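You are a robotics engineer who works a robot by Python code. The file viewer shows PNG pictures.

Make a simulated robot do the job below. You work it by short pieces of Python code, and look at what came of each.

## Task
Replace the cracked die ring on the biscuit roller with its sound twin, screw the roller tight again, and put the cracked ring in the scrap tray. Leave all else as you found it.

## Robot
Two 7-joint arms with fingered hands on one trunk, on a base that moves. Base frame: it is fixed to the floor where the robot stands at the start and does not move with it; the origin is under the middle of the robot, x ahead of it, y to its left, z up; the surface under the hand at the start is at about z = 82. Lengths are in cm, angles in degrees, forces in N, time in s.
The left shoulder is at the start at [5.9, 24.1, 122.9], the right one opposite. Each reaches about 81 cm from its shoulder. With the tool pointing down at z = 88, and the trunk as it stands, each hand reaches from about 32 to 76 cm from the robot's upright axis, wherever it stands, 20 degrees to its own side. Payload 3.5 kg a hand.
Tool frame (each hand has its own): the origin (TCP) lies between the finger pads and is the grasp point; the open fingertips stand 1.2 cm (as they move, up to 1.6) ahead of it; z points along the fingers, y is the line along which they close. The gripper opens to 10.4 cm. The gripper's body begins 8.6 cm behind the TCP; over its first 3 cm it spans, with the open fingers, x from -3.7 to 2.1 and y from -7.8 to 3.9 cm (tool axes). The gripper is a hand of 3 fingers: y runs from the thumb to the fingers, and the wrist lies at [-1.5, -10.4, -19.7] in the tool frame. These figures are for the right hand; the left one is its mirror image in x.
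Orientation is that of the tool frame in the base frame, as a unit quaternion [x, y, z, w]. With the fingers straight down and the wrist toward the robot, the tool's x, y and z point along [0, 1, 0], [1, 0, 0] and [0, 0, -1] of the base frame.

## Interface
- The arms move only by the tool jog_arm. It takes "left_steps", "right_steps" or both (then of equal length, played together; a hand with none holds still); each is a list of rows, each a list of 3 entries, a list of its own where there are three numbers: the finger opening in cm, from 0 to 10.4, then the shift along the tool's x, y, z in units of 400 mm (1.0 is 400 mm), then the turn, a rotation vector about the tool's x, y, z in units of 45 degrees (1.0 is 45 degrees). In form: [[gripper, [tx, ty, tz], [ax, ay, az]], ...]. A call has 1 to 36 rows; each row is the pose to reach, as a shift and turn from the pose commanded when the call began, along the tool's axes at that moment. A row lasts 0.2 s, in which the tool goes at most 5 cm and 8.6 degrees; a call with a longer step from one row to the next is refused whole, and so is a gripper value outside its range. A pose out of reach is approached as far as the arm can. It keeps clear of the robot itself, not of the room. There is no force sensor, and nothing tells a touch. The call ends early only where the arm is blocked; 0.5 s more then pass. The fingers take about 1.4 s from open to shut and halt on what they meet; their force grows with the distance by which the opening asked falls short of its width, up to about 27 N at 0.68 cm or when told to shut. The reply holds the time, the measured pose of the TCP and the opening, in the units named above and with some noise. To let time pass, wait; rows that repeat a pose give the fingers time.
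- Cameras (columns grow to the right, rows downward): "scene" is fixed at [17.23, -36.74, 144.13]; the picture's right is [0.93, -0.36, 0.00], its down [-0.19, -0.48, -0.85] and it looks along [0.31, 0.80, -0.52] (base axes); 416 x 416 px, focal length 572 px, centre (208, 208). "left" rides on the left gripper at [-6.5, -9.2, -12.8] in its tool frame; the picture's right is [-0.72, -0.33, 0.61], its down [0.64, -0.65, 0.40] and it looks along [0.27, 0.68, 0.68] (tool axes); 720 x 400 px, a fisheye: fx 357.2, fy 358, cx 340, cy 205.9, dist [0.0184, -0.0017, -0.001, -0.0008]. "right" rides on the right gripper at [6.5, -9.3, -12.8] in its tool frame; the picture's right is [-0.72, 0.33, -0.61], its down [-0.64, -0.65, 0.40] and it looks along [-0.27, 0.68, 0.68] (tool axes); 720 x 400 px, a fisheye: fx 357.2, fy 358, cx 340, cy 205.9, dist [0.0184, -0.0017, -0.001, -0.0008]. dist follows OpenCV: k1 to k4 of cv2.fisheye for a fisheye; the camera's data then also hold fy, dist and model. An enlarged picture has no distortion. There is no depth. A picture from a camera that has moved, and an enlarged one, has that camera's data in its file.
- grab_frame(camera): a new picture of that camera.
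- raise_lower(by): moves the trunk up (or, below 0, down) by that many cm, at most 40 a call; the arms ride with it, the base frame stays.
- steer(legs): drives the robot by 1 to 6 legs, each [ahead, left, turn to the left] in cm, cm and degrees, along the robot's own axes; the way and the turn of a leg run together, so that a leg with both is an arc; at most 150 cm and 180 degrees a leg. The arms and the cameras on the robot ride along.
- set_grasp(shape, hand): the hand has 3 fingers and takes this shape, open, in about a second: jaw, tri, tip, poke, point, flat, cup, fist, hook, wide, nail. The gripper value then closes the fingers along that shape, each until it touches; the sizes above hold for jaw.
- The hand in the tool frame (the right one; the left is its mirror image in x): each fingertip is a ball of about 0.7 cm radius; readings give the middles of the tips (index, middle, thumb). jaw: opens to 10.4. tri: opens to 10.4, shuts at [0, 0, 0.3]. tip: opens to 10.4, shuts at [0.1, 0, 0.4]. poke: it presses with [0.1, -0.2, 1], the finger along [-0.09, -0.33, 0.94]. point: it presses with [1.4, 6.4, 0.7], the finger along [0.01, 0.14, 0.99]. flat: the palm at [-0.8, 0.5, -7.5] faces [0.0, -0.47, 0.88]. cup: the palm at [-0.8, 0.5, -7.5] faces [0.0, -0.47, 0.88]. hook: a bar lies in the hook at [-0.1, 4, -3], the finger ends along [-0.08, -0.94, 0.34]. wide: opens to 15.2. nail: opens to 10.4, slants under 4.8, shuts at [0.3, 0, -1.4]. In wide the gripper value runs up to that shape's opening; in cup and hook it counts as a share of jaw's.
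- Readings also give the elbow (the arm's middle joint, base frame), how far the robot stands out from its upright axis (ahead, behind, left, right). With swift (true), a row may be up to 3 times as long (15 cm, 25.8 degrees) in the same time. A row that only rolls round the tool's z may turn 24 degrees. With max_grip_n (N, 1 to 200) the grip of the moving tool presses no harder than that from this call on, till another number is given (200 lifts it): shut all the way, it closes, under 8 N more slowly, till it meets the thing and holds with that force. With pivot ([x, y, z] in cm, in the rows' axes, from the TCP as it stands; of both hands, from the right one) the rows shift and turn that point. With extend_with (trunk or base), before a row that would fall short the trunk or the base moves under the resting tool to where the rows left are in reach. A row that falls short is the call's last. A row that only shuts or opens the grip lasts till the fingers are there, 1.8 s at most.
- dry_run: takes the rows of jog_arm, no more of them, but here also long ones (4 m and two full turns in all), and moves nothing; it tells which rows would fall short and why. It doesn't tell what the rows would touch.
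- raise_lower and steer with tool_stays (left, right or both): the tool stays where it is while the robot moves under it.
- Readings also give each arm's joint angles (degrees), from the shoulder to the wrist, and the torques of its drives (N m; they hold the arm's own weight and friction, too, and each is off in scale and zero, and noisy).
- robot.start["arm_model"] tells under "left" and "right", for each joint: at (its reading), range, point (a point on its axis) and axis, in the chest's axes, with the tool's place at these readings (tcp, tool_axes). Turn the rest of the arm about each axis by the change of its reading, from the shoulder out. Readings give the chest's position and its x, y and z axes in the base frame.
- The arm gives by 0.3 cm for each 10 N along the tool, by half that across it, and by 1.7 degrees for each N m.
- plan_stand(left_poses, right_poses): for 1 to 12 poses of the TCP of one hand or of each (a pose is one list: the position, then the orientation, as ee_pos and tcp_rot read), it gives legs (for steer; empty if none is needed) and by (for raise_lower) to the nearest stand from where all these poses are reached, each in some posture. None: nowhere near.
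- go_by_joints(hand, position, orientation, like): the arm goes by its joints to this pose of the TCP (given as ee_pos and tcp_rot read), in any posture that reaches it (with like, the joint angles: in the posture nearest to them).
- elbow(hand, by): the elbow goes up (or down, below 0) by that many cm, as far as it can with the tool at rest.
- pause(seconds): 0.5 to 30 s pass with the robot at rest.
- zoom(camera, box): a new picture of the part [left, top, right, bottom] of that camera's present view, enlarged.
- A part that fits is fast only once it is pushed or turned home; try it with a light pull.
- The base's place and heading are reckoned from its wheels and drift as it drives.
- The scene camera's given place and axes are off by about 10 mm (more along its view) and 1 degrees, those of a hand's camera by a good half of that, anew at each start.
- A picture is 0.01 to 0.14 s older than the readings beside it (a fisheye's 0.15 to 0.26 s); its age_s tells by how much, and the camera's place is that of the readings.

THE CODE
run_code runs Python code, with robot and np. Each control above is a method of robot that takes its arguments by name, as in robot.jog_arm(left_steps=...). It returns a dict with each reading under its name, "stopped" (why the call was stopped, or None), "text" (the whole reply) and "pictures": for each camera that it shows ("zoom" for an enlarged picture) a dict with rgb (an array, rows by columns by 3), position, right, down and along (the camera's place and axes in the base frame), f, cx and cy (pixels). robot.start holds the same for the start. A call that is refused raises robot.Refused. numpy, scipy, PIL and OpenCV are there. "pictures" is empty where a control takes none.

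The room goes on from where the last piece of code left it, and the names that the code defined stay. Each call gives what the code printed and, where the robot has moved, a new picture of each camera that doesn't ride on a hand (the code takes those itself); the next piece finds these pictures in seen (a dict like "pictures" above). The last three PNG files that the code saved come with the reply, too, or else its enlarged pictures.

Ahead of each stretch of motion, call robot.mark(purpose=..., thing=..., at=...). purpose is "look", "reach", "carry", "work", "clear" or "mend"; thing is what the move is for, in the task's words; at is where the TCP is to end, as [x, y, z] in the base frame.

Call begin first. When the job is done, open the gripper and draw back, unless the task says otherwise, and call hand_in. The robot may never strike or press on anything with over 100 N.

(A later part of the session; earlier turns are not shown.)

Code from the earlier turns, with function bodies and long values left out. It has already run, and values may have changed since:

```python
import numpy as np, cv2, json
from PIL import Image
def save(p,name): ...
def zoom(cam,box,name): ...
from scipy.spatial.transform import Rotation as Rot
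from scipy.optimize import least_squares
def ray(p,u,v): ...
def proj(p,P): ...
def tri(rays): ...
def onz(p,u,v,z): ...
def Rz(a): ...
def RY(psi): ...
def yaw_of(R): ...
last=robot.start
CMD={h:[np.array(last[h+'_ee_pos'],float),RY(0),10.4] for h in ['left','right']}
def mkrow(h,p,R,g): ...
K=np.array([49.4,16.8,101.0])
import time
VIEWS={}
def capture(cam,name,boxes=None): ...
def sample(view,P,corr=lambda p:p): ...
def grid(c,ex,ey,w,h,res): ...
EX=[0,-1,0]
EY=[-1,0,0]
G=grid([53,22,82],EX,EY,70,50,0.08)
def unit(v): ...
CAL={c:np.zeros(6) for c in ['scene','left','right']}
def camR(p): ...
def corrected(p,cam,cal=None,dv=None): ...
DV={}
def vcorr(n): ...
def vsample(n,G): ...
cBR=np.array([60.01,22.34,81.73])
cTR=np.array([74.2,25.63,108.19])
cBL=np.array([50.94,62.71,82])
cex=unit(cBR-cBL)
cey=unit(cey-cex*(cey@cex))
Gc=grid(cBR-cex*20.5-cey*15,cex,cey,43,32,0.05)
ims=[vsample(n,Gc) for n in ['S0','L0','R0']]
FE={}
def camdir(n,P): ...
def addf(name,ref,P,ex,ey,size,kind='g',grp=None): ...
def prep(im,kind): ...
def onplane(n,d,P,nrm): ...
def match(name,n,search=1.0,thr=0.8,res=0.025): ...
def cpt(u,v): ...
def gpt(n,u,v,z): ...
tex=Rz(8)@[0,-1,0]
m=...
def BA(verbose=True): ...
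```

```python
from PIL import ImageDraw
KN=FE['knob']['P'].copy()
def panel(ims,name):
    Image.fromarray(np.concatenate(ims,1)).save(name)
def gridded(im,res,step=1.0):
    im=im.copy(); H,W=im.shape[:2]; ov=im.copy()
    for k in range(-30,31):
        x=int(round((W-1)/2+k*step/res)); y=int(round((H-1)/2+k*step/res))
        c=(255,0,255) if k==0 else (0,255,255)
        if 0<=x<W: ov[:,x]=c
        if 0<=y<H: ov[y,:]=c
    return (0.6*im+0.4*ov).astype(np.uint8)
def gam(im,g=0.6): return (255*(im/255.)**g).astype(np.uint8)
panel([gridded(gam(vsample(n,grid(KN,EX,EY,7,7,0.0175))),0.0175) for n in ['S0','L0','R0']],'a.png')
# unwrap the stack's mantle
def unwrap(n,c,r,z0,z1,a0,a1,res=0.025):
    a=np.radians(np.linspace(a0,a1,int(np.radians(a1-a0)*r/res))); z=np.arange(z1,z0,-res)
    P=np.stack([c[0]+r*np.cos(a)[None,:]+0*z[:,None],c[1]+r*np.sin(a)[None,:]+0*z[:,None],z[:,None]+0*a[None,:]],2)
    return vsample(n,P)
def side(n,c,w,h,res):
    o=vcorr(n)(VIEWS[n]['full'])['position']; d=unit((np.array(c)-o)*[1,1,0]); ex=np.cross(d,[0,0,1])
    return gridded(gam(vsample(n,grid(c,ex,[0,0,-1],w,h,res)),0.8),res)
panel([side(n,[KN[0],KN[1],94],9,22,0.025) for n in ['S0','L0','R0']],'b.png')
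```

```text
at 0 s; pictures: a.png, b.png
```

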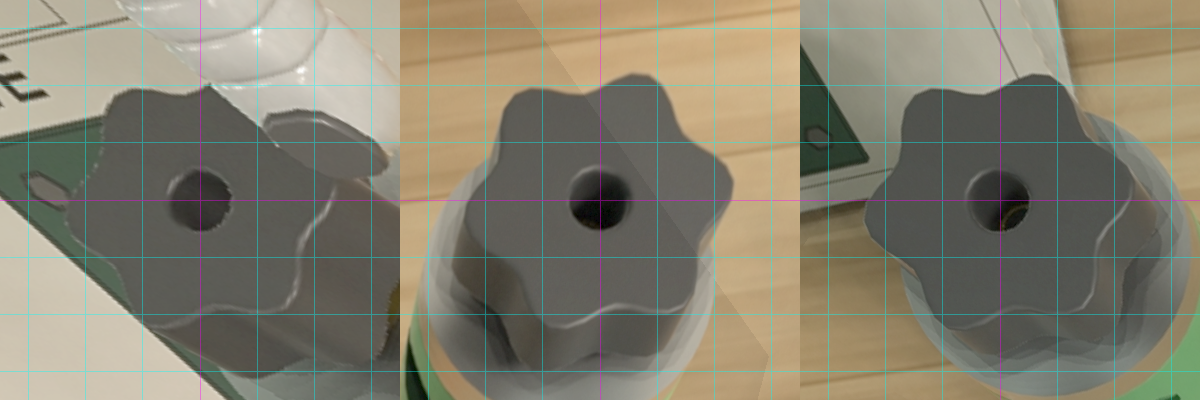

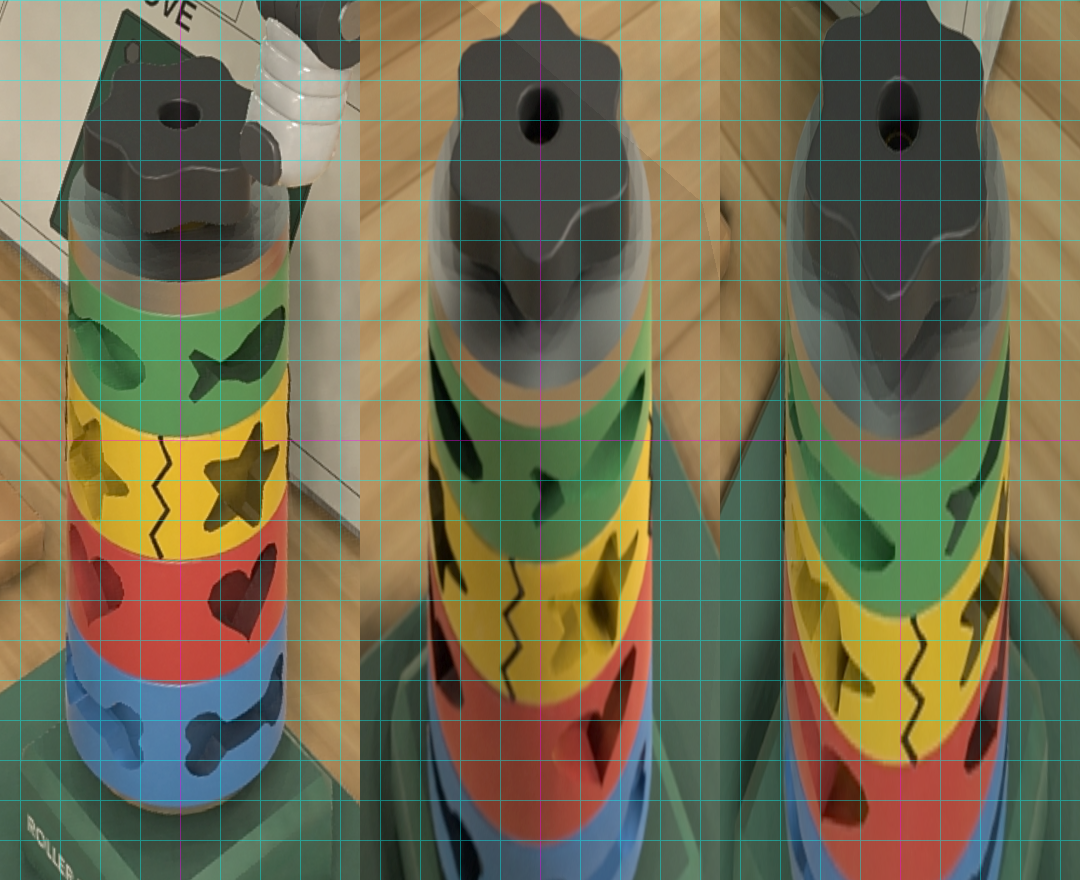

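```python
ims=[gridded(gam(unwrap(n,KN,2.77,84,104,a-50,a+50),0.8),0.025) for n,a in [('S0',239),('L0',160),('R0',224)]]
ims+=[gridded(gam(unwrap(n,KN,2.33,84,104,a-50,a+50),0.5),0.025) for n,a in [('S0',239),('L0',160),('R0',224)]]
panel(ims,'a.png')
for seq in [list(range(0,-114,-19))+list(range(-114,127,20)), list(range(0,-175,-29))+list(range(-174,127,20))]:
    rows=[mkrow('left',K+[0,0,4],RY(0),8)]+[mkrow('left',K,RY(a),8) for a in seq]
    r=robot.dry_run(left_steps=rows,right_steps=[mkrow('right',[45,-20,112],RY(20),10.4)]*len(rows))
    print(seq,r['text'],'\n')
print(r.keys())
```

```text
[0, -19, -38, -57, -76, -95, -114, -94, -74, -54, -34, -14, 6, 26, 46, 66, 86, 106, 126] every row is in reach
left fingertips at the last pose, as now bent (base frame): [[46.4, 21.9, 100.7], [45.0, 20.9, 100.6], [52.8, 12.0, 100.8]]
right fingertips at the last pose, as now bent (base frame): [[50.2, -17.4, 111.7], [50.9, -19.0, 111.6], [39.4, -22.0, 111.8]] 

[0, -29, -58, -87, -116, -145, -174, -174, -154, -134, -114, -94, -74, -54, -34, -14, 6, 26, 46, 66, 86, 106, 126] every row is in reach
left fingertips at the last pose, as now bent (base frame): [[46.4, 21.9, 100.7], [45.0, 20.9, 100.6], [52.8, 12.0, 100.8]]
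right fingertips at the last pose, as now bent (base frame): [[50.2, -17.4, 111.7], [50.9, -19.0, 111.6], [39.4, -22.0, 111.8]] 

dict_keys(['stopped', 'text', 'every row is in reach', 'left fingertips at the last pose, as now bent (base frame)', 'right fingertips at the last pose, as now bent (base frame)', 'pictures'])
at 0 s; pictures: scene, a.png
```

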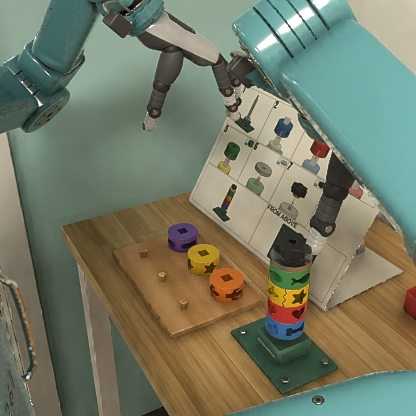

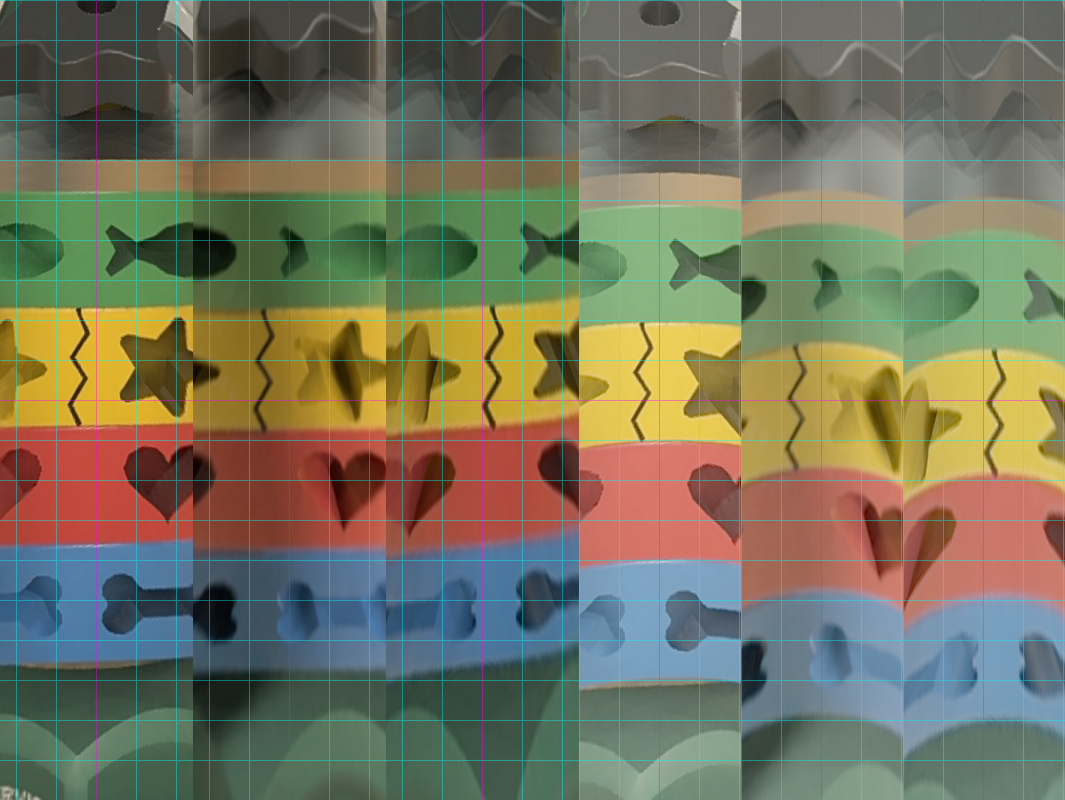

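```python
from scipy.interpolate import PchipInterpolator, CubicSpline
def state(h): 
    p,R,g=CMD[h]; return np.array([*p,yaw_of(R) if h not in YAW else YAW[h],g])
YAW={'left':0.0,'right':0.0}
def curve(h,wps,smooth=True):
    # wps: list of [x,y,z,yaw,grip]; returns dense samples
    W=np.array([state(h)]+[list(w) for w in wps],float)
    d=np.maximum(np.maximum(np.linalg.norm(np.diff(W[:,:3],axis=0),axis=1)/4.0,np.abs(np.diff(W[:,3]))/8.0),1e-3)
    s=np.r_[0,np.cumsum(d)]; t=np.linspace(0,s[-1],600)
    if smooth and len(W)>2: return PchipInterpolator(s,W)(t)
    return np.stack([np.interp(t,s,W[:,k]) for k in range(5)],1)
def timed(C,vlin,vang,n=None,ease=(True,True)):
    c=np.r_[0,np.cumsum(np.maximum(np.maximum(np.linalg.norm(np.diff(C[:,:3],axis=0),axis=1)/vlin,np.abs(np.diff(C[:,3]))/vang),1e-7))]
    def prof(n):
        w=np.ones(n)
        if n>=4:
            if ease[0]: w[0]=0.4; w[1]=0.8
            if ease[1]: w[-1]=0.35; w[-2]=0.75
        return w
    if n is None:
        n=1
        while prof(n).sum()<c[-1]: n+=1
    u=np.cumsum(prof(n)); u=u/u[-1]*c[-1]
    return np.stack([np.interp(u,c,C[:,k]) for k in range(5)],1)
LOG=[]
def play(seqs,dry=False,quiet=False,**kw):
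    global last
    n=max(len(s) for s in seqs.values()); args={}
    for h,s in seqs.items():
        s=list(s)+[s[-1]]*(n-len(s)); args[h+'_steps']=[mkrow(h,w[:3],RY(w[3]),min(max(w[4],0),10.4)) for w in s]
    if dry:
        r=robot.dry_run(**args); print(n,'rows:',r['text'].split('\n')[0] if 'every row' in r['text'] else r['text']); return r
    r=robot.jog_arm(**args,**kw); last=r; LOG.append(r)
    for h,s in seqs.items():
        w=s[-1]; CMD[h]=[np.array(w[:3],float),RY(w[3]),float(w[4])]; YAW[h]=float(w[3])
    if r['stopped']: print('STOPPED',r['stopped'],'\n',r['text'])
    if not quiet: show(seqs.keys())
    return r
def pose(h,r=None):
    r=r or last; return np.array(r[h+'_ee_pos'],float),Rot.from_quat(r[h+'_tcp_rot']).as_matrix()
def show(hs=('left','right')):
    print('t',last['clock'],'base',last['robot x, y, heading'],'chest',last['chest position'])
    for h in hs:
        p,R=pose(h); e=np.degrees(Rot.from_matrix(R@CMD[h][1].T).as_rotvec())
        print(h,'pos',p,'err',p-CMD[h][0],'yaw',round(yaw_of(R),1),'roterr',e,'gap',last[h+'_finger_gap'],'\n   tips',last[h+'_fingertips'],'\n   q',last[h+'_joint angles'],'tq',last[h+'_joint torques'],'elbow',last[h+'_elbow'])
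def plan(moves,vlin=4.0,vang=8.0,sync=True,ease=(True,True)):
    Cs={h:curve(h,w) for h,w in moves.items()}
    seqs={h:timed(C,vlin,vang,ease=ease) for h,C in Cs.items()}
    if sync:
        n=max(len(s) for s in seqs.values()); seqs={h:timed(C,vlin,vang,n,ease=ease) for h,C in Cs.items()}
    return seqs
sq=plan({'left':[[44.5,23.8,112.0,-55,8.0]],'right':[[47,-12,110,58,8.0]]})
r=play(sq,dry=True)
if 'every row' in r['text']:
    robot.mark(purpose='reach',thing='knob of the roller',at=[49.2,17.0,101.7])
    play(sq)
    capture('left','L1');capture('right','R1');capture('scene','S1')
    save(VIEWS['L1']['full'],'a.png');save(VIEWS['R1']['full'],'b.png')
```

```text
9 rows: every row is in reach
t 2.5 base [-0.03, -0.21, -0.2] chest [3.9, 0.01, 123.04]
left pos [ 44.53  23.79 111.96] err [ 0.03 -0.01 -0.04] yaw -54.8 roterr [-0.07  0.22  0.17] gap 8.5 
   tips [[-0.54, 4.46, 0.57], [1.13, 4.76, 0.45], [-0.02, -4.58, 0.37]] 
   q [60.9, 51.9, -24.3, 114.5, 87.5, -94.2, -5.5] tq [8.51, 3.09, 4.64, 0.41, 0.04, 0.56, 0.1] elbow [23.35, 47.0, 113.94]
right pos [ 46.81 -12.   109.86] err [-0.19  0.   -0.14] yaw 57.0 roterr [ 0.22 -0.06 -0.99] gap 8.11 
   tips [[0.61, 4.84, 0.4], [-1.14, 4.7, 0.45], [0.03, -4.66, 0.31]] 
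   q [89.4, 47.4, -68.5, 112.4, -92.6, 70.0, -172.5] tq [12.88, 0.15, 6.59, 1.39, -0.14, -0.62, 0.31] elbow [28.13, -44.27, 121.37]
L1 15 tiles 22.9 s [0. 0. 0.] [ 34.1   27.68 124.81]
R1 15 tiles 19.5 s [0. 0. 0.] [ 36.25 -16.28 122.64]
S1 16 tiles 5.5 s [0. 0. 0.] [ 17.23 -36.74 144.13]
at 2 s; pictures: scene, a.png, b.png
```

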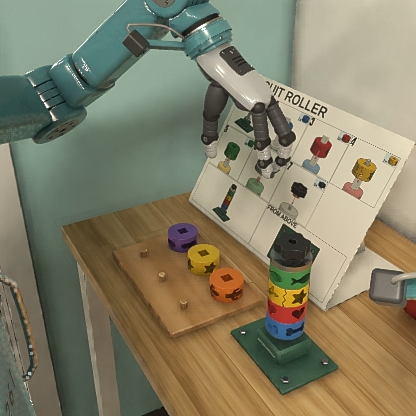

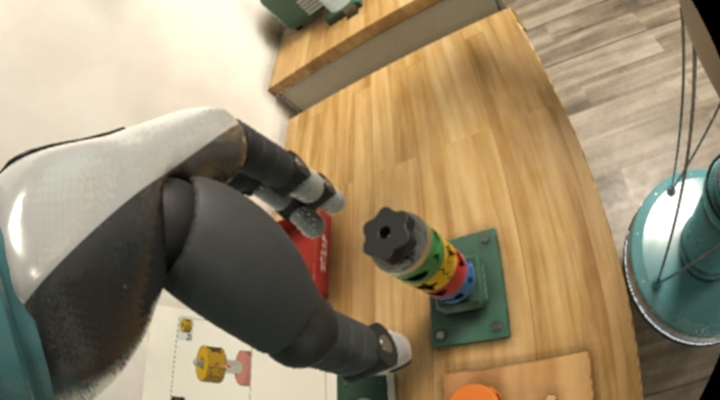

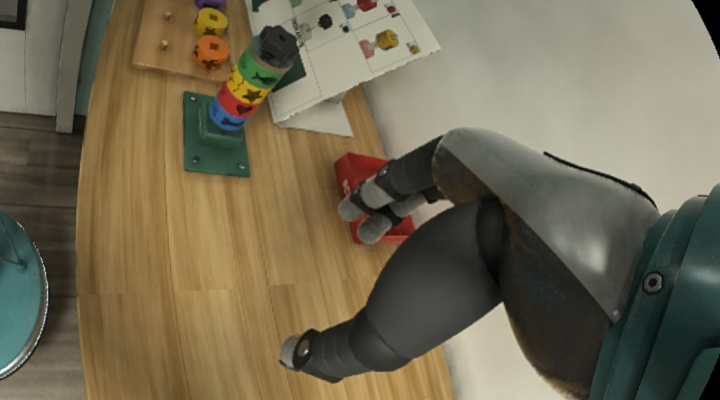

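```python
def prep(im,kind):
    g=cv2.cvtColor(im,cv2.COLOR_RGB2GRAY).astype(np.float32)
    if kind=='hole':
        top=np.percentile(g,75); g=np.clip(g/top,0.72,0.9)
    if kind=='wood':
        g=np.log(g+5); return cv2.GaussianBlur(g,(0,0),1.5)-cv2.GaussianBlur(g,(0,0),10)
    return cv2.GaussianBlur(g,(0,0),1.2)
def matchall(n,search=0.8,thr=0.88):
    c=0
    for k,f in FE.items():
        if f.get('dead'): continue
        uv=proj(vcorr(n)(VIEWS[n]['full']),f['P'])[0]; H,W=VIEWS[n]['full']['rgb'].shape[:2]
        if not(0<uv[0]<W and 0<uv[1]<H): continue
        match(k,n,search,thr if f['kind']!='wood' else 0.75,0.025 if f['kind']!='wood' else 0.05); c+=n in f['obs']
    print(n,c,'features')
zt=FE['joint']['P'][2]
Gt=grid([58,5,zt],EX,EY,60,52,0.07)
ims=[vsample(n,Gt) for n in ['L0','L1','R1']]
for n,i in zip('abc',ims): Image.fromarray(i).save('o_'+n+'.png')
for n in ['L1','R1','S1']: matchall(n)
BA()
```

```text
L1 11 features
R1 2 features
S1 30 features

cost 7.8859349420315
scene [ 0.1  -0.28 -0.17  0.26 -0.29  0.03] +- [0.17 0.18 0.15 0.22 0.27 0.36]
left [ 0.38 -0.26 -0.01 -0.02  0.23  0.77] +- [0.19 0.15 0.17 0.17 0.14 0.2 ]
right [ 0.22  0.03  0.04  0.09 -0.28 -0.1 ] +- [0.17 0.15 0.19 0.18 0.14 0.21]
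S0 28 median 0.002 max 0.015 [ 0. -0. -0. -0. -0.  0.]
L0 29 median 0.005 max 0.02 [-0.   -0.03  0.03  0.01  0.02  0.02]
R0 27 median 0.004 max 0.021 [-0.05  0.04  0.05  0.01 -0.01  0.  ]
L1 11 median 0.004 max 0.019 [ 0.04  0.   -0.03 -0.01 -0.01 -0.01]
R1 2 median 0.008 max 0.008 [ 0.07 -0.04 -0.04 -0.01  0.   -0.  ]
S1 30 median 0.002 max 0.008 [-0.  0.  0.  0.  0. -0.]
bNL [45.35 22.24 83.28] +- [0.14 0.13 0.48] 2
bNR [47.01 11.39 83.28] +- [0.15 0.15 0.48] 2
bFL [52.3  23.22 83.28] +- [0.19 0.14 0.48] 2
orange [46.46 31.47 86.29] +- [0.13 0.16 0.38] 4
yellow [45.26 39.36 86.29] +- [0.14 0.19 0.38] 3
peg1 [38.61 30.27 84.68] +- [0.13 0.15 0.39] 2
peg2 [37.42 38.09 84.68] +- [0.15 0.18 0.39] 2
peg3 [36.25 46.06 84.67] +- [0.17 0.23 0.39] 2
knob [ 49.66  17.22 101.92] +- [0.1 0.1 0.3] 6
joint [52.24 33.71 82.1 ] +- [0.15 0.18 0.41] 4
purple [44.17 47.19 86.29] +- [0.16 0.24 0.38] 2
scr1 [72.71 13.07 83.98] +- [0.28 0.15 0.46] 3
scr2 [73.28  9.09 83.92] +- [0.29 0.15 0.47] 3
at 2 s; pictures: o_a.png, o_b.png, o_c.png
```

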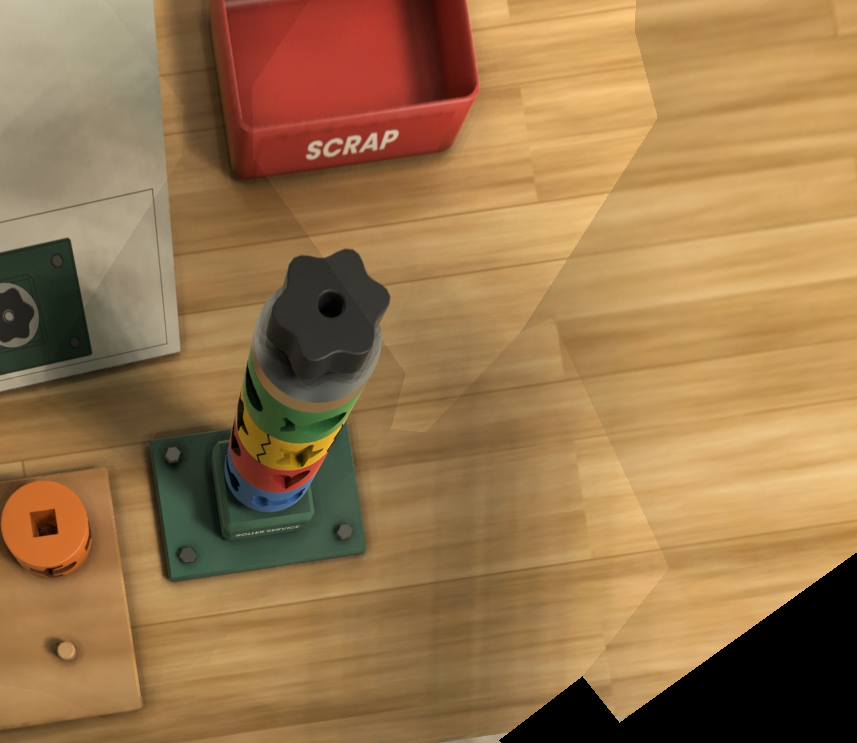

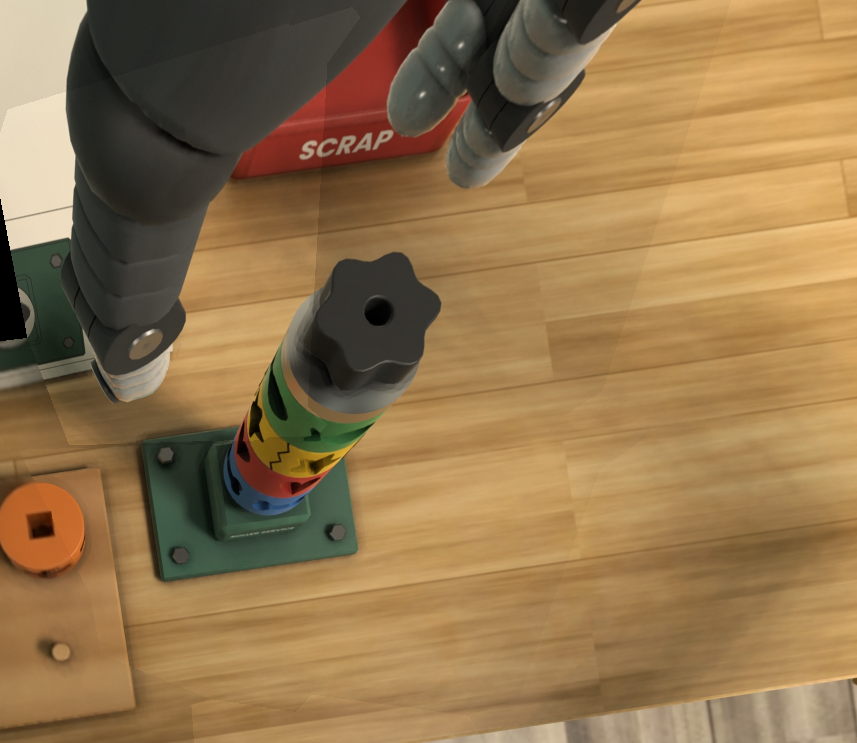

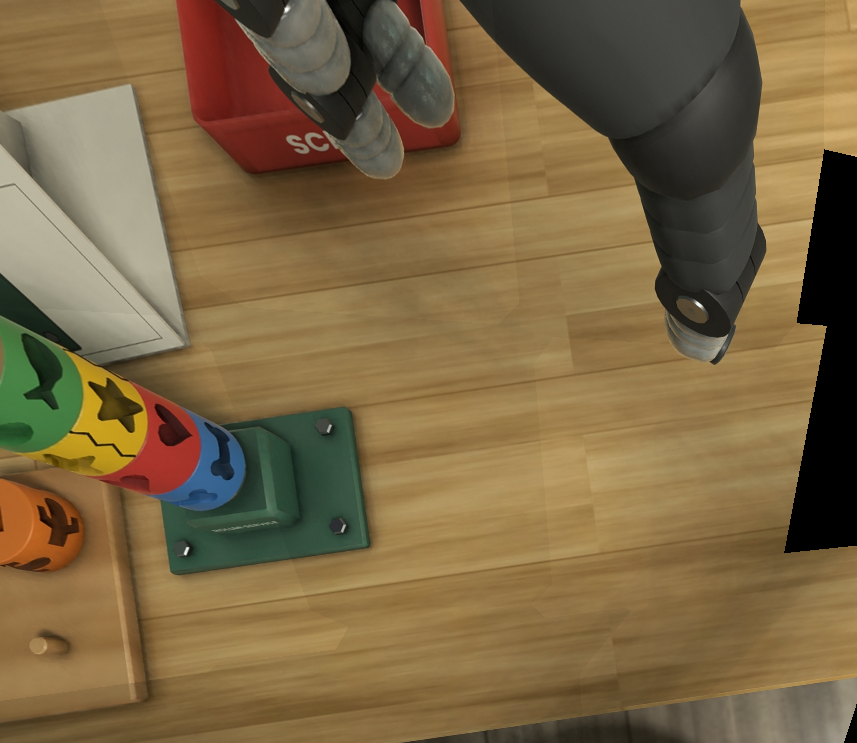

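```python
zt=FE['joint']['P'][2]
Gt=grid([58,5,zt],EX,EY,60,52,0.07)
k=0
for ref,pts in [('L1',[(522,170),(530,200),(545,300),(552,360),(568,450),(578,530),(597,660),(845,175),(820,30),(195,715),(450,470),(700,420),(700,560),(420,640),(750,260),(300,650)]),('R1',[(280,300),(400,300),(330,370),(450,420)])]:
    for u,v in pts:
        addf('t_%d'%k,ref,Gt[v,u],EX,EY,4.0,'wood','table'); k+=1
for n in VIEWS: matchall(n,0.6)
BA()
KN=FE['knob']['P'].copy()
sq=plan({'left':[[KN[0],KN[1],106.5,-125,7.0]]})
r=play(sq,dry=True)
if 'every row' in r['text']:
    play(sq)
    capture('left','L2');capture('scene','S2')
    save(VIEWS['L2']['full'],'a.png')
    for n in ['L2','S2']: matchall(n,0.6)
    BA()
```

```text
S0 34 features
L0 38 features
R0 32 features
L1 28 features
R1 33 features
S1 33 features

cost 73.42119619074789
scene [ 0.05 -0.22 -0.23  0.22 -0.37  0.27] +- [0.08 0.14 0.1  0.16 0.24 0.24]
left [ 0.54 -0.24 -0.07 -0.    0.23  0.79] +- [0.13 0.12 0.13 0.17 0.14 0.2 ]
right [ 0.21  0.11 -0.06  0.08 -0.31 -0.11] +- [0.13 0.11 0.13 0.17 0.13 0.19]
S0 28 median 0.002 max 0.079 [-0.  0.  0.  0.  0. -0.]
L0 37 median 0.005 max 0.168 [-0.03  0.04  0.    0.02  0.02  0.02]
R0 38 median 0.005 max 0.214 [-0.06  0.06  0.07  0.01 -0.01 -0.  ]
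L1 27 median 0.008 max 0.535 [ 0.09 -0.07 -0.01 -0.02 -0.01 -0.01]
R1 32 median 0.008 max 0.196 [ 0.08 -0.04 -0.08 -0.01 -0.    0.  ]
S1 33 median 0.003 max 0.183 [ 0. -0. -0. -0. -0.  0.]
bNL [45.34 22.1  83.43] +- [0.1  0.09 0.37] 2
bNR [47.   11.27 83.43] +- [0.1  0.11 0.37] 2
bFL [52.27 23.07 83.43] +- [0.13 0.09 0.37] 2
orange [46.44 31.3  86.43] +- [0.1  0.11 0.28] 5
yellow [45.25 39.16 86.43] +- [0.12 0.13 0.29] 4
peg1 [38.64 30.12 84.7 ] +- [0.11 0.12 0.52] 2
knob [ 49.62  17.15 102.  ] +- [0.07 0.07 0.27] 6
joint [52.19 33.51 82.29] +- [0.11 0.12 0.29] 4
purple [44.16 46.93 86.43] +- [0.13 0.18 0.29] 2
scr1 [72.5  12.97 84.28] +- [0.13 0.1  0.29] 4
scr2 [73.08  9.01 84.22] +- [0.15 0.1  0.3 ] 3
11 rows: every row is in reach
t 5.2 base [-0.03, -0.21, -0.2] chest [3.87, 0.01, 123.13]
left pos [ 49.58  17.12 106.6 ] err [-0.04 -0.03  0.1 ] yaw -125.2 roterr [-0.29 -0.15 -0.17] gap 7.23 
   tips [[-0.65, 4.27, 0.36], [1.09, 4.16, 0.45], [-0.04, -4.21, 0.24]] 
   q [83.1, 30.2, -58.3, 69.6, 108.5, -105.9, -80.2] tq [11.39, 1.0, 4.97, 0.91, 0.3, 0.1, 0.11] elbow [32.92, 37.04, 118.24]
L2 15 tiles 22.7 s [0. 0. 0.] [ 49.47  28.52 119.33]
S2 16 tiles 6.5 s [0. 0. 0.] [ 17.23 -36.74 144.13]
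L2 6 features
S2 30 features

cost 86.59554575977229
scene [ 0.07 -0.19 -0.23  0.09 -0.35  0.12] +- [0.07 0.13 0.09 0.16 0.24 0.23]
left [ 0.59 -0.29 -0.08 -0.09  0.42  0.73] +- [0.11 0.1  0.12 0.16 0.12 0.19]
right [ 0.2   0.14 -0.03  0.02 -0.35 -0.16] +- [0.13 0.11 0.13 0.17 0.13 0.19]
S0 33 median 0.002 max 0.11 [-0.  0.  0.  0.  0. -0.]
L0 37 median 0.006 max 0.15 [-0.03  0.06  0.03 -0.    0.    0.05]
R0 38 median 0.006 max 0.215 [-0.05  0.05  0.08 -0.   -0.01 -0.02]
L1 28 median 0.011 max 0.566 [ 0.06  0.    0.02  0.05 -0.02 -0.07]
R1 32 median 0.008 max 0.21 [ 0.07 -0.03 -0.09  0.    0.01  0.02]
S1 33 median 0.003 max 0.153 [ 0.  0.  0.  0. -0.  0.]
L2 6 median 0.014 max 0.157 [ 0.03 -0.09 -0.06 -0.05  0.02  0.02]
S2 30 median 0.003 max 0.039 [-0. -0. -0. -0.  0. -0.]
bNL [45.37 22.28 83.23] +- [0.06 0.06 0.31] 2
bNR [47.02 11.4  83.23] +- [0.06 0.07 0.3 ] 2
bFL [52.33 23.25 83.23] +- [0.07 0.07 0.3 ] 3
orange [46.47 31.52 86.28] +- [0.07 0.08 0.28] 7
yellow [45.27 39.41 86.28] +- [0.08 0.1  0.28] 5
peg1 [38.65 30.35 84.42] +- [0.09 0.09 0.5 ] 2
knob [ 49.64  17.3  101.91] +- [0.05 0.05 0.26] 6
joint [52.25 33.74 82.12] +- [0.08 0.09 0.28] 5
purple [44.19 47.22 86.28] +- [0.1  0.15 0.28] 3
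scr1 [72.63 13.09 84.12] +- [0.11 0.09 0.28] 4
scr2 [73.2   9.11 84.07] +- [0.13 0.09 0.29] 3
at 5 s; pictures: scene, a.png
```

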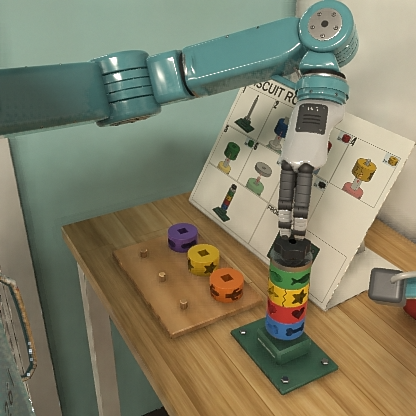

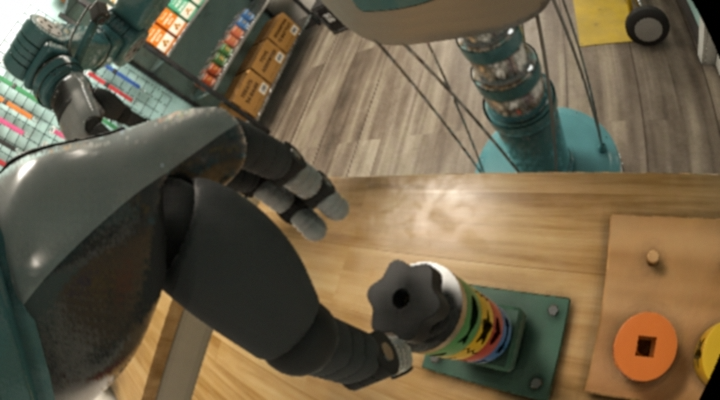

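```python
KN=FE['knob']['P'].copy(); print(FE['knob']['obs'].keys())
print(match('knob','L2',0.6,0.5))
def tipsW(h,r=None):
    r=r or last; p,R=pose(h,r); return p+np.array(r[h+'_fingertips'])@R.T
def look(n,c,w,res=None,balls=(),rad=0.7,pts=()):
    res=res or w/400
    o=vcorr(n)(VIEWS[n]['full'])['position']; d=unit(np.array(c)-o); ex=unit(np.cross(d,[0,0,1])); ey=np.cross(d,ex)
    im=gam(vsample(n,grid(c,ex,ey,w,w,res)),0.75).copy(); D=(np.array(c)-o)@d; N=im.shape[0]
    def uv(P):
        q=np.array(P)-o; s=D/(q@d); return ((N-1)/2+s*(q@ex)/res,(N-1)/2+s*(q@ey)/res,s)
    for b in balls:
        u,v,s=uv(b); cv2.circle(im,(int(u*16),int(v*16)),int(rad*s/res*16),(255,0,0),1,cv2.LINE_AA,4)
    for b in pts:
        u,v,s=uv(b); cv2.circle(im,(int(u*16),int(v*16)),16,(255,0,255),-1,cv2.LINE_AA,4)
    return im
T=tipsW('left')
panel([gridded(gam(vsample('L2',grid(KN,EX,EY,7,7,0.0175))),0.0175),look('L2',T[:2].mean(0),5,balls=T),look('L2',T[2],5,balls=T)],'a.png')
T1=tipsW('left',LOG[0]);T0=tipsW('left',robot.start);TR=tipsW('right',robot.start)
panel([look('S2',T[:2].mean(0),5,balls=T),look('S1',T1[:2].mean(0),5,balls=T1),look('S1',T1[2],5,balls=T1)],'b.png')
panel([look('S0',T0[:2].mean(0),5,balls=T0),look('S0',T0[2],5,balls=T0),look('S0',TR[2],5,balls=TR)],'c.png')
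```

```text
dict_keys(['L0', 'S0', 'R0', 'L1', 'R1', 'S1'])
0.8366722464561462
at 5 s; pictures: a.png, b.png, c.png
```

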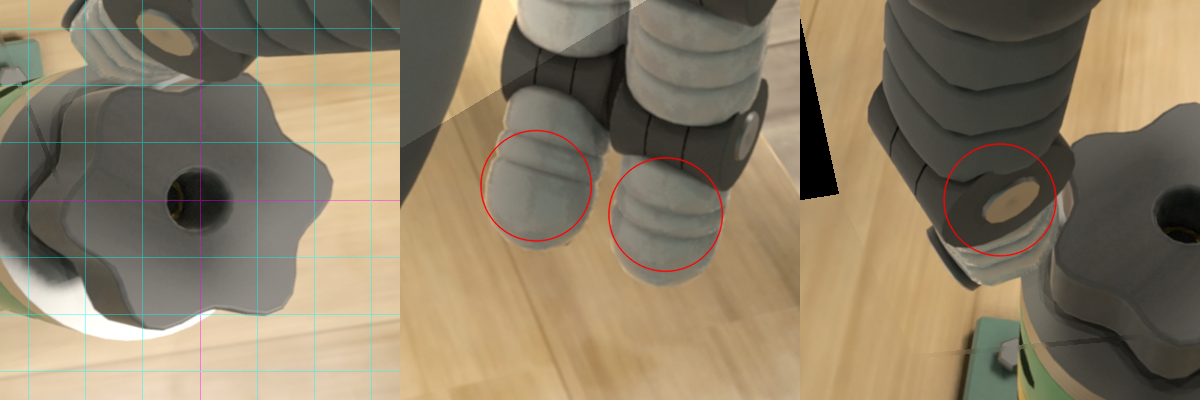

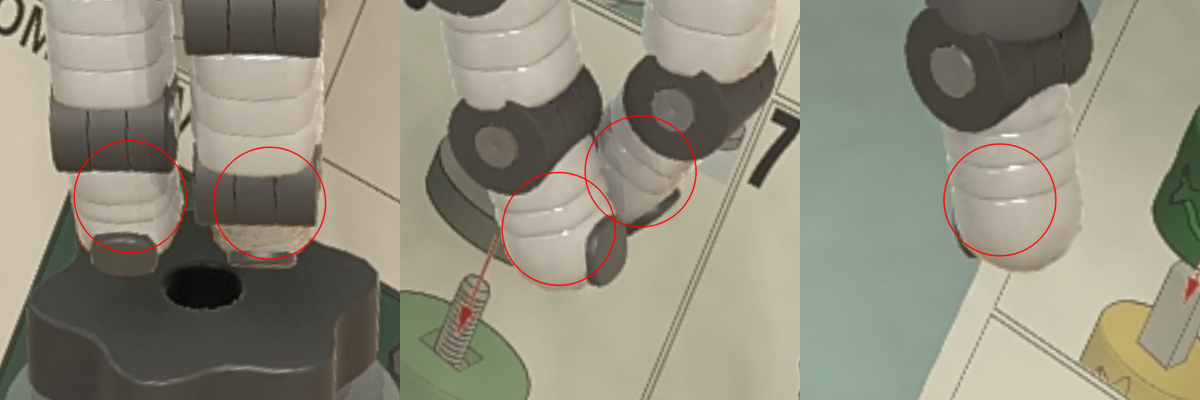

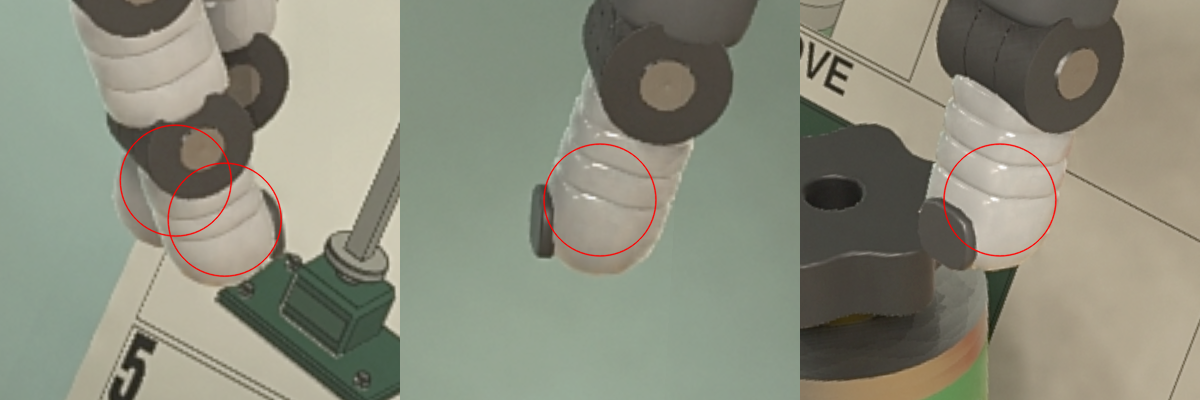

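```python
BA(False); KN=FE['knob']['P'].copy(); AX=KN[:2].copy(); print(KN)
sq=plan({'left':[[*AX,103.6,-160,6.6],[*AX,101.6,-173.5,6.2]]},vlin=2)
r=play(sq,dry=True)
if 'every row' in r['text']:
    robot.mark(purpose='reach',thing='knob of the roller',at=[*AX,101.6])
    play(sq)
    LB=[[250,170,410,330],[300,230,460,390]]
    SB=[[255,200,335,280],[250,260,330,340]]
    capture('left','L3',LB);capture('scene','S3',SB)
    T=tipsW('left')
    panel([gridded(gam(vsample('L3',grid(KN,EX,EY,8,8,0.02))),0.02),look('S3',KN,9,balls=T,pts=[KN])],'a.png')
```

```text
[ 49.67  17.31 101.87]
8 rows: every row is in reach
t 7.2 base [-0.03, -0.21, -0.2] chest [3.85, -0.11, 122.91]
left pos [ 49.45  17.34 101.54] err [-0.22  0.03 -0.06] yaw -173.5 roterr [ 0.16  0.01 -0.01] gap 6.19 
   tips [[-0.54, 3.86, 0.42], [1.04, 3.78, 0.38], [-0.02, -3.94, 0.34]] 
   q [96.8, 17.3, -95.0, 51.8, 119.0, -114.1, -134.3] tq [12.91, 0.56, 4.33, -0.43, 0.26, -0.52, 0.09] elbow [35.64, 30.35, 122.58]
L3 2 tiles 4.3 s [0. 0. 0.] [ 58.03  24.81 114.34]
S3 2 tiles 1.3 s [0. 0. 0.] [ 17.23 -36.74 144.13]
at 7 s; pictures: scene, a.png
```

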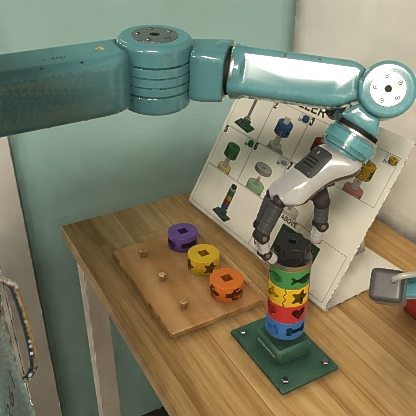

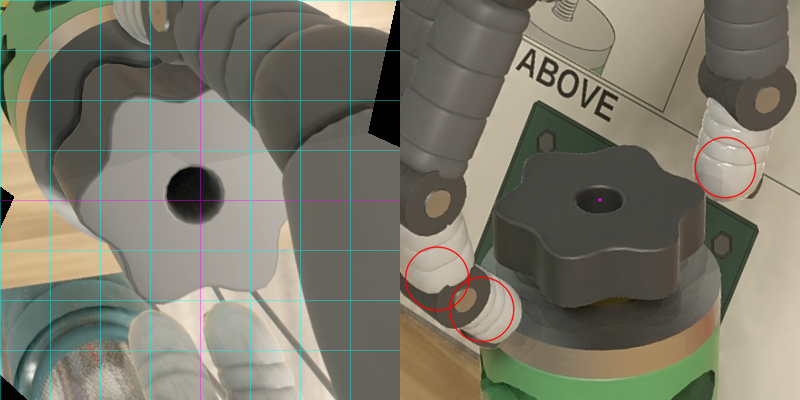

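```python
def grip(h,g,**kw):
    w=state(h); w[4]=g; return play({h:[w]},**kw)
grip('left',0)
LB=[[270,200,410,340]]; SB=[[255,205,335,285]]
capture('left','L4',LB);capture('scene','S4',SB)
T=tipsW('left')
panel([gridded(gam(vsample('L4',grid(KN,EX,EY,8,8,0.02))),0.02),look('S4',KN,9,balls=T,pts=[KN])],'a.png')
```

```text
t 8.7 base [-0.03, -0.21, -0.2] chest [3.85, -0.1, 122.92]
left pos [ 49.45  17.36 101.54] err [-0.22  0.05 -0.06] yaw -173.4 roterr [0.16 0.01 0.15] gap 3.66 
   tips [[-0.55, 2.37, 0.36], [1.09, 2.38, 0.44], [0.05, -2.65, 0.27]] 
   q [96.8, 17.4, -94.9, 51.9, 119.0, -114.0, -134.2] tq [12.9, 0.08, 4.21, -0.79, 0.13, -0.53, -0.01] elbow [35.64, 30.35, 122.58]
L4 1 tiles 2.3 s [0. 0. 0.] [ 58.14  24.8  114.52]
S4 1 tiles 0.9 s [0. 0. 0.] [ 17.23 -36.74 144.13]
at 9 s; pictures: scene, a.png
```

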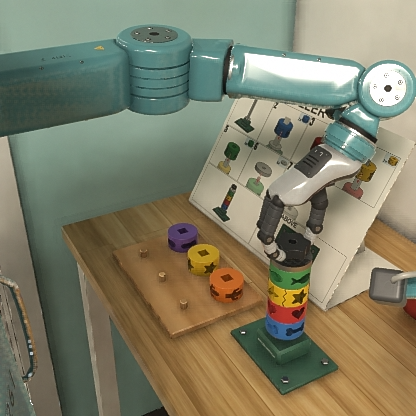

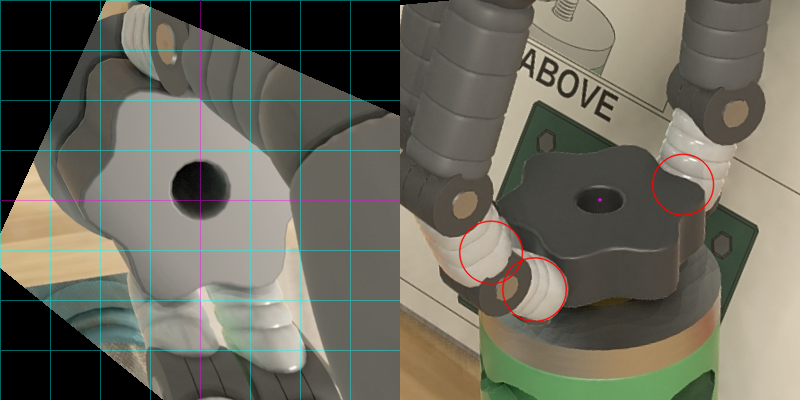

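```python
robot.mark(purpose='work',thing='knob of the roller (unscrew)',at=[*AX,101.6])
seq=[[*AX,101.6,a,0] for a in -173.5+np.array([4,11,20,31,43,54,60])]
r=play({'left':seq})
capture('left','L5',LB);capture('scene','S5',SB)
T=tipsW('left')
panel([gridded(gam(vsample('L5',grid(KN,EX,EY,8,8,0.02))),0.02),look('S5',KN,9,balls=T,pts=[KN])],'a.png')
```

```text
t 10.5 base [-0.03, -0.21, -0.2] chest [3.96, -0.04, 122.77]
left pos [ 49.53  17.22 101.6 ] err [-0.14 -0.09  0.  ] yaw -113.8 roterr [-0.09  0.14 -0.27] gap 3.23 
   tips [[-0.54, 2.4, 0.4], [1.09, 2.38, 0.44], [0.04, -2.61, 0.32]] 
   q [97.1, 38.8, -93.6, 76.1, 127.8, -79.6, -80.8] tq [11.89, 0.78, 6.42, -1.16, 0.02, 0.48, -0.02] elbow [31.23, 40.74, 122.55]
L5 1 tiles 4.9 s [0. 0. 0.] [ 47.46  28.3  114.53]
S5 1 tiles 1.7 s [0. 0. 0.] [ 17.23 -36.74 144.13]
at 10 s; pictures: scene, a.png
```

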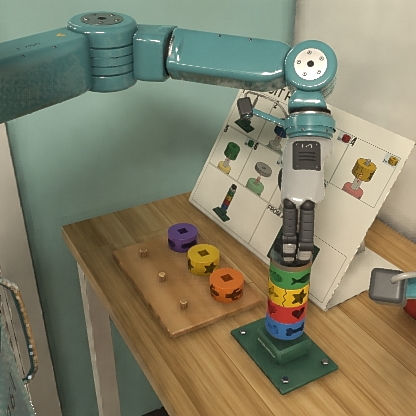

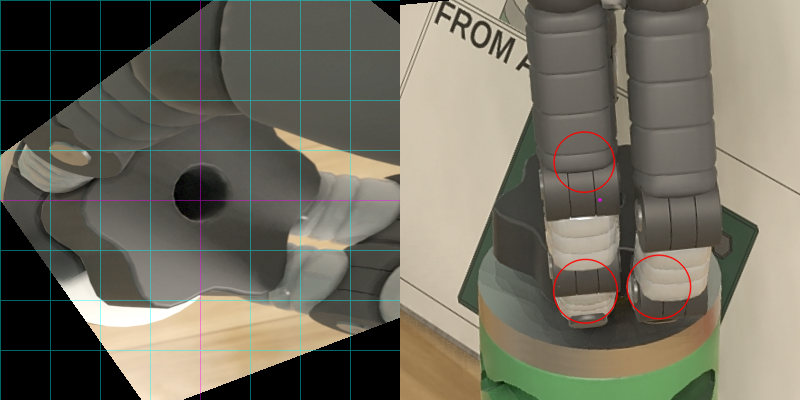

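```python
def roll(h,a1,z1=None,g=None,v=20,dry=False,ease=(True,True),**kw):
    w=state(h); w[3]=a1
    if z1 is not None: w[2]=z1
    if g is not None: w[4]=g
    C=curve(h,[w]); 
    if g is not None: C[:,4]=g
    return play({h:timed(C,4,v,ease=ease)},dry=dry,**kw)
r=roll('left',100,dry=True)
if 'every row' in r['text']:
    roll('left',100)
    capture('left','L6',LB);capture('scene','S6',SB);capture('right','R6',[[230,0,330,100]])
    T=tipsW('left')
    panel([gridded(gam(vsample('L6',grid(KN,EX,EY,8,8,0.02))),0.02),look('S6',KN,9,balls=T,pts=[KN]),look('R6',KN,9,balls=T,pts=[KN])],'a.png')
```

```text
13 rows: left hand would fall short: row 11, 12, 13 (row 11: joint 6, 7 at its end (1 is at the shoulder); short by 0.2 cm and 60.0 degrees; another posture of the arm reaches the last pose; with extend_with the robot looks for a place from which the rows are in reach)
left fingertips at the last pose, as now bent (base frame): [[49.7, 19.8, 101.2], [48.1, 19.5, 101.2], [50.1, 14.8, 101.3]]
at 10 s; pictures: scene
```

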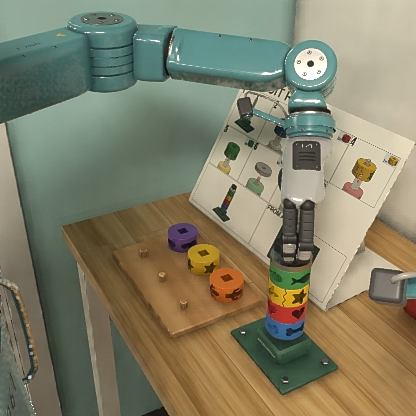

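```python
for a in [20,40,55,66.5,80]:
    print(a,end=' '); roll('left',a,dry=True)
AM=robot.start['arm_model']
def fk(h,q,r=None):
    r=r or last; m=AM[h]; R=np.eye(3); t=np.zeros(3); pts=[]
    for i in range(7):
        a=unit(m['axis'][i]); p=np.array(m['point'][i]); Ri=Rot.from_rotvec(a*np.radians(q[i]-m['at'][i])).as_matrix()
        pts.append(R@p+t); t=R@(p-Ri@p)+t; R=R@Ri
    C=np.array(r['chest axes']).T; c=np.array(r['chest position'])
    return C@(R@np.array(m['tcp'])+t)+c, C@R@np.array(m['tool_axes']).T, np.array(pts)@C.T+c
p,R,pts=fk('left',last['left_joint angles']); print(p,yaw_of(R),pts[3],last['left_elbow'])
def ik(h,p,R,q0,ez=None,dz=0):
    def f(q):
        P,Rq,pts=fk(h,q); o=[P+[0,0,dz]-p,np.degrees(Rot.from_matrix(Rq@R.T).as_rotvec())*0.3,(q-q0)*1e-3]
        if ez is not None: o.append([(pts[3][2]+dz-ez)*0.3])
        return np.concatenate(o)
    s=least_squares(f,q0); return s.x,s.cost
for ez in [122,116,110,104]:
    q=np.array(last['left_joint angles'],float); print('elbow z',ez)
    for a in range(-114,140,10):
        q,c=ik('left',np.array([*AX,101.6]),RY(a),q,ez)
        if (a+114)%30==0: print('  ',a,q.round(0),round(c,3))
```

```text
20 9 rows: every row is in reach
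40 10 rows: every row is in reach
55 11 rows: every row is in reach
66.5 11 rows: every row is in reach
80 12 rows: left hand would fall short: row 11, 12 (row 11: joint 6, 7 at its end (1 is at the shoulder); short by 0.3 cm and 65.0 degrees; another posture of the arm reaches the last pose; with extend_with the robot looks for a place from which the rows are in reach)
left fingertips at the last pose, as now bent (base frame): [[50.5, 19.6, 101.2], [48.9, 19.9, 101.2], [49.2, 14.8, 101.3]]
[ 49.52  17.19 101.64] -113.68667819367067 [ 31.25  40.67 122.72] [31.23, 40.74, 122.55]
elbow z 122
   -114 [ 95.  39. -90.  75. 126. -81. -81.] 0.0
   -84 [ 95.  49. -90.  92. 115. -62. -48.] 0.0
   -54 [ 95.  55. -90. 108.  90. -52.  -2.] 0.0
   -24 [ 95.  54. -91. 118.  62. -61.  47.] 0.0
   6 [ 95.  46. -91. 121.  52. -83.  83.] 0.0
   36 [  95.   35.  -91.  114.   54. -104.  111.] 0.0
   66 [  95.   26.  -91.  101.   64. -117.  136.] 0.0
   96 [  95.   19.  -91.   85.   76. -124.  158.] 0.0
   126 [  95.   14.  -91.   68.   89. -126.  180.] 0.0
elbow z 116
   -114 [ 79.  35. -62.  75. 108. -94. -74.] 0.001
   -84 [ 76.  46. -63.  92. 101. -75. -43.] 0.0
   -54 [ 74.  52. -64. 108.  81. -65.  -3.] 0.0
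   -24 [ 75.  51. -66. 118.  58. -73.  40.] 0.0
   6 [ 78.  44. -71. 121.  45. -93.  74.] 0.0
   36 [  80.   34.  -74.  114.   44. -114.  102.] 0.0
   66 [  82.   24.  -74.  101.   49. -128.  127.] 0.0
   96 [  82.   17.  -71.   85.   57. -137.  151.] 0.0
   126 [  82.   12.  -66.   68.   65. -140.  175.] 0.0
elbow z 110
   -114 [  65.   24.  -32.   75.   86. -112.  -72.] 0.004
   -84 [ 61.  37. -38.  92.  87. -90. -42.] 0.0
   -54 [ 58.  44. -41. 108.  73. -79.  -6.] 0.0
   -24 [ 59.  44. -45. 118.  52. -85.  32.] 0.0
   6 [  63.   38.  -52.  121.   37. -102.   64.] 0.0
   36 [  66.   28.  -57.  114.   29. -122.   89.] 0.0
   66 [  68.   18.  -56.  101.   27. -138.  111.] 0.0
   96 [  68.   10.  -51.   85.   25. -147.  131.] 0.0
   126 [  67.    0.  -36.   68.   15. -153.  148.] 0.0
elbow z 104
   -114 [  58.    2.    1.   77.   50. -134.  -82.] 0.254
   -84 [  53.   -9.   17.   92.   26. -133.  -71.] 0.0
   -54 [  50.  -23.   26.  108.   -2. -126.  -66.] 0.0
   -24 [  45.  -33.   24.  118.  -21. -113.  -50.] 0.0
   6 [ 39. -40.  15. 121. -40. -99. -26.] 0.0
   36 [ 36. -41.   6. 114. -61. -95.   7.] 0.0
   66 [  41.  -36.    1.  101.  -74. -107.   39.] 0.0
   96 [  52.  -16.  -15.   85.  -54. -138.   78.] 0.009
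   126 [  60.  -15.  -11.   71.  -43. -149.  111.] 0.626
at 10 s; pictures: scene
```

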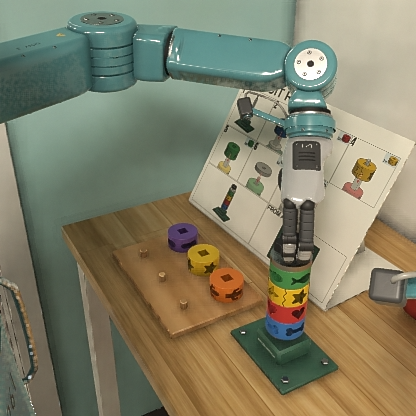

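```python
roll('left',58)
capture('left','L6',LB);capture('scene','S6',SB);capture('right','R6',[[230,0,330,100]])
T=tipsW('left')
panel([gridded(gam(vsample('L6',grid(KN,EX,EY,8,8,0.02))),0.02),look('S6',KN,9,balls=T,pts=[KN]),look('R6',KN,9,balls=T,pts=[KN])],'a.png')
```

```text
t 13.1 base [-0.02, -0.21, -0.2] chest [4.06, -0.08, 122.72]
left pos [ 49.76  17.36 101.61] err [0.09 0.05 0.01] yaw 58.3 roterr [ 0.09 -0.5   0.31] gap 3.21 
   tips [[-0.58, 2.33, 0.46], [1.09, 2.38, 0.44], [0.1, -2.6, 0.26]] 
   q [107.8, 26.6, -106.1, 105.6, 70.7, -103.4, 135.2] tq [8.48, 0.16, 3.29, -0.24, 0.57, -1.17, -0.28] elbow [33.94, 35.01, 127.22]
L6 1 tiles 3.0 s [0. 0. 0.] [ 50.43   6.02 114.51]
S6 1 tiles 1.3 s [0. 0. 0.] [ 17.23 -36.74 144.13]
R6 1 tiles 2.8 s [0. 0. 0.] [ 36.29 -16.26 122.67]
at 13 s; pictures: scene, a.png
```

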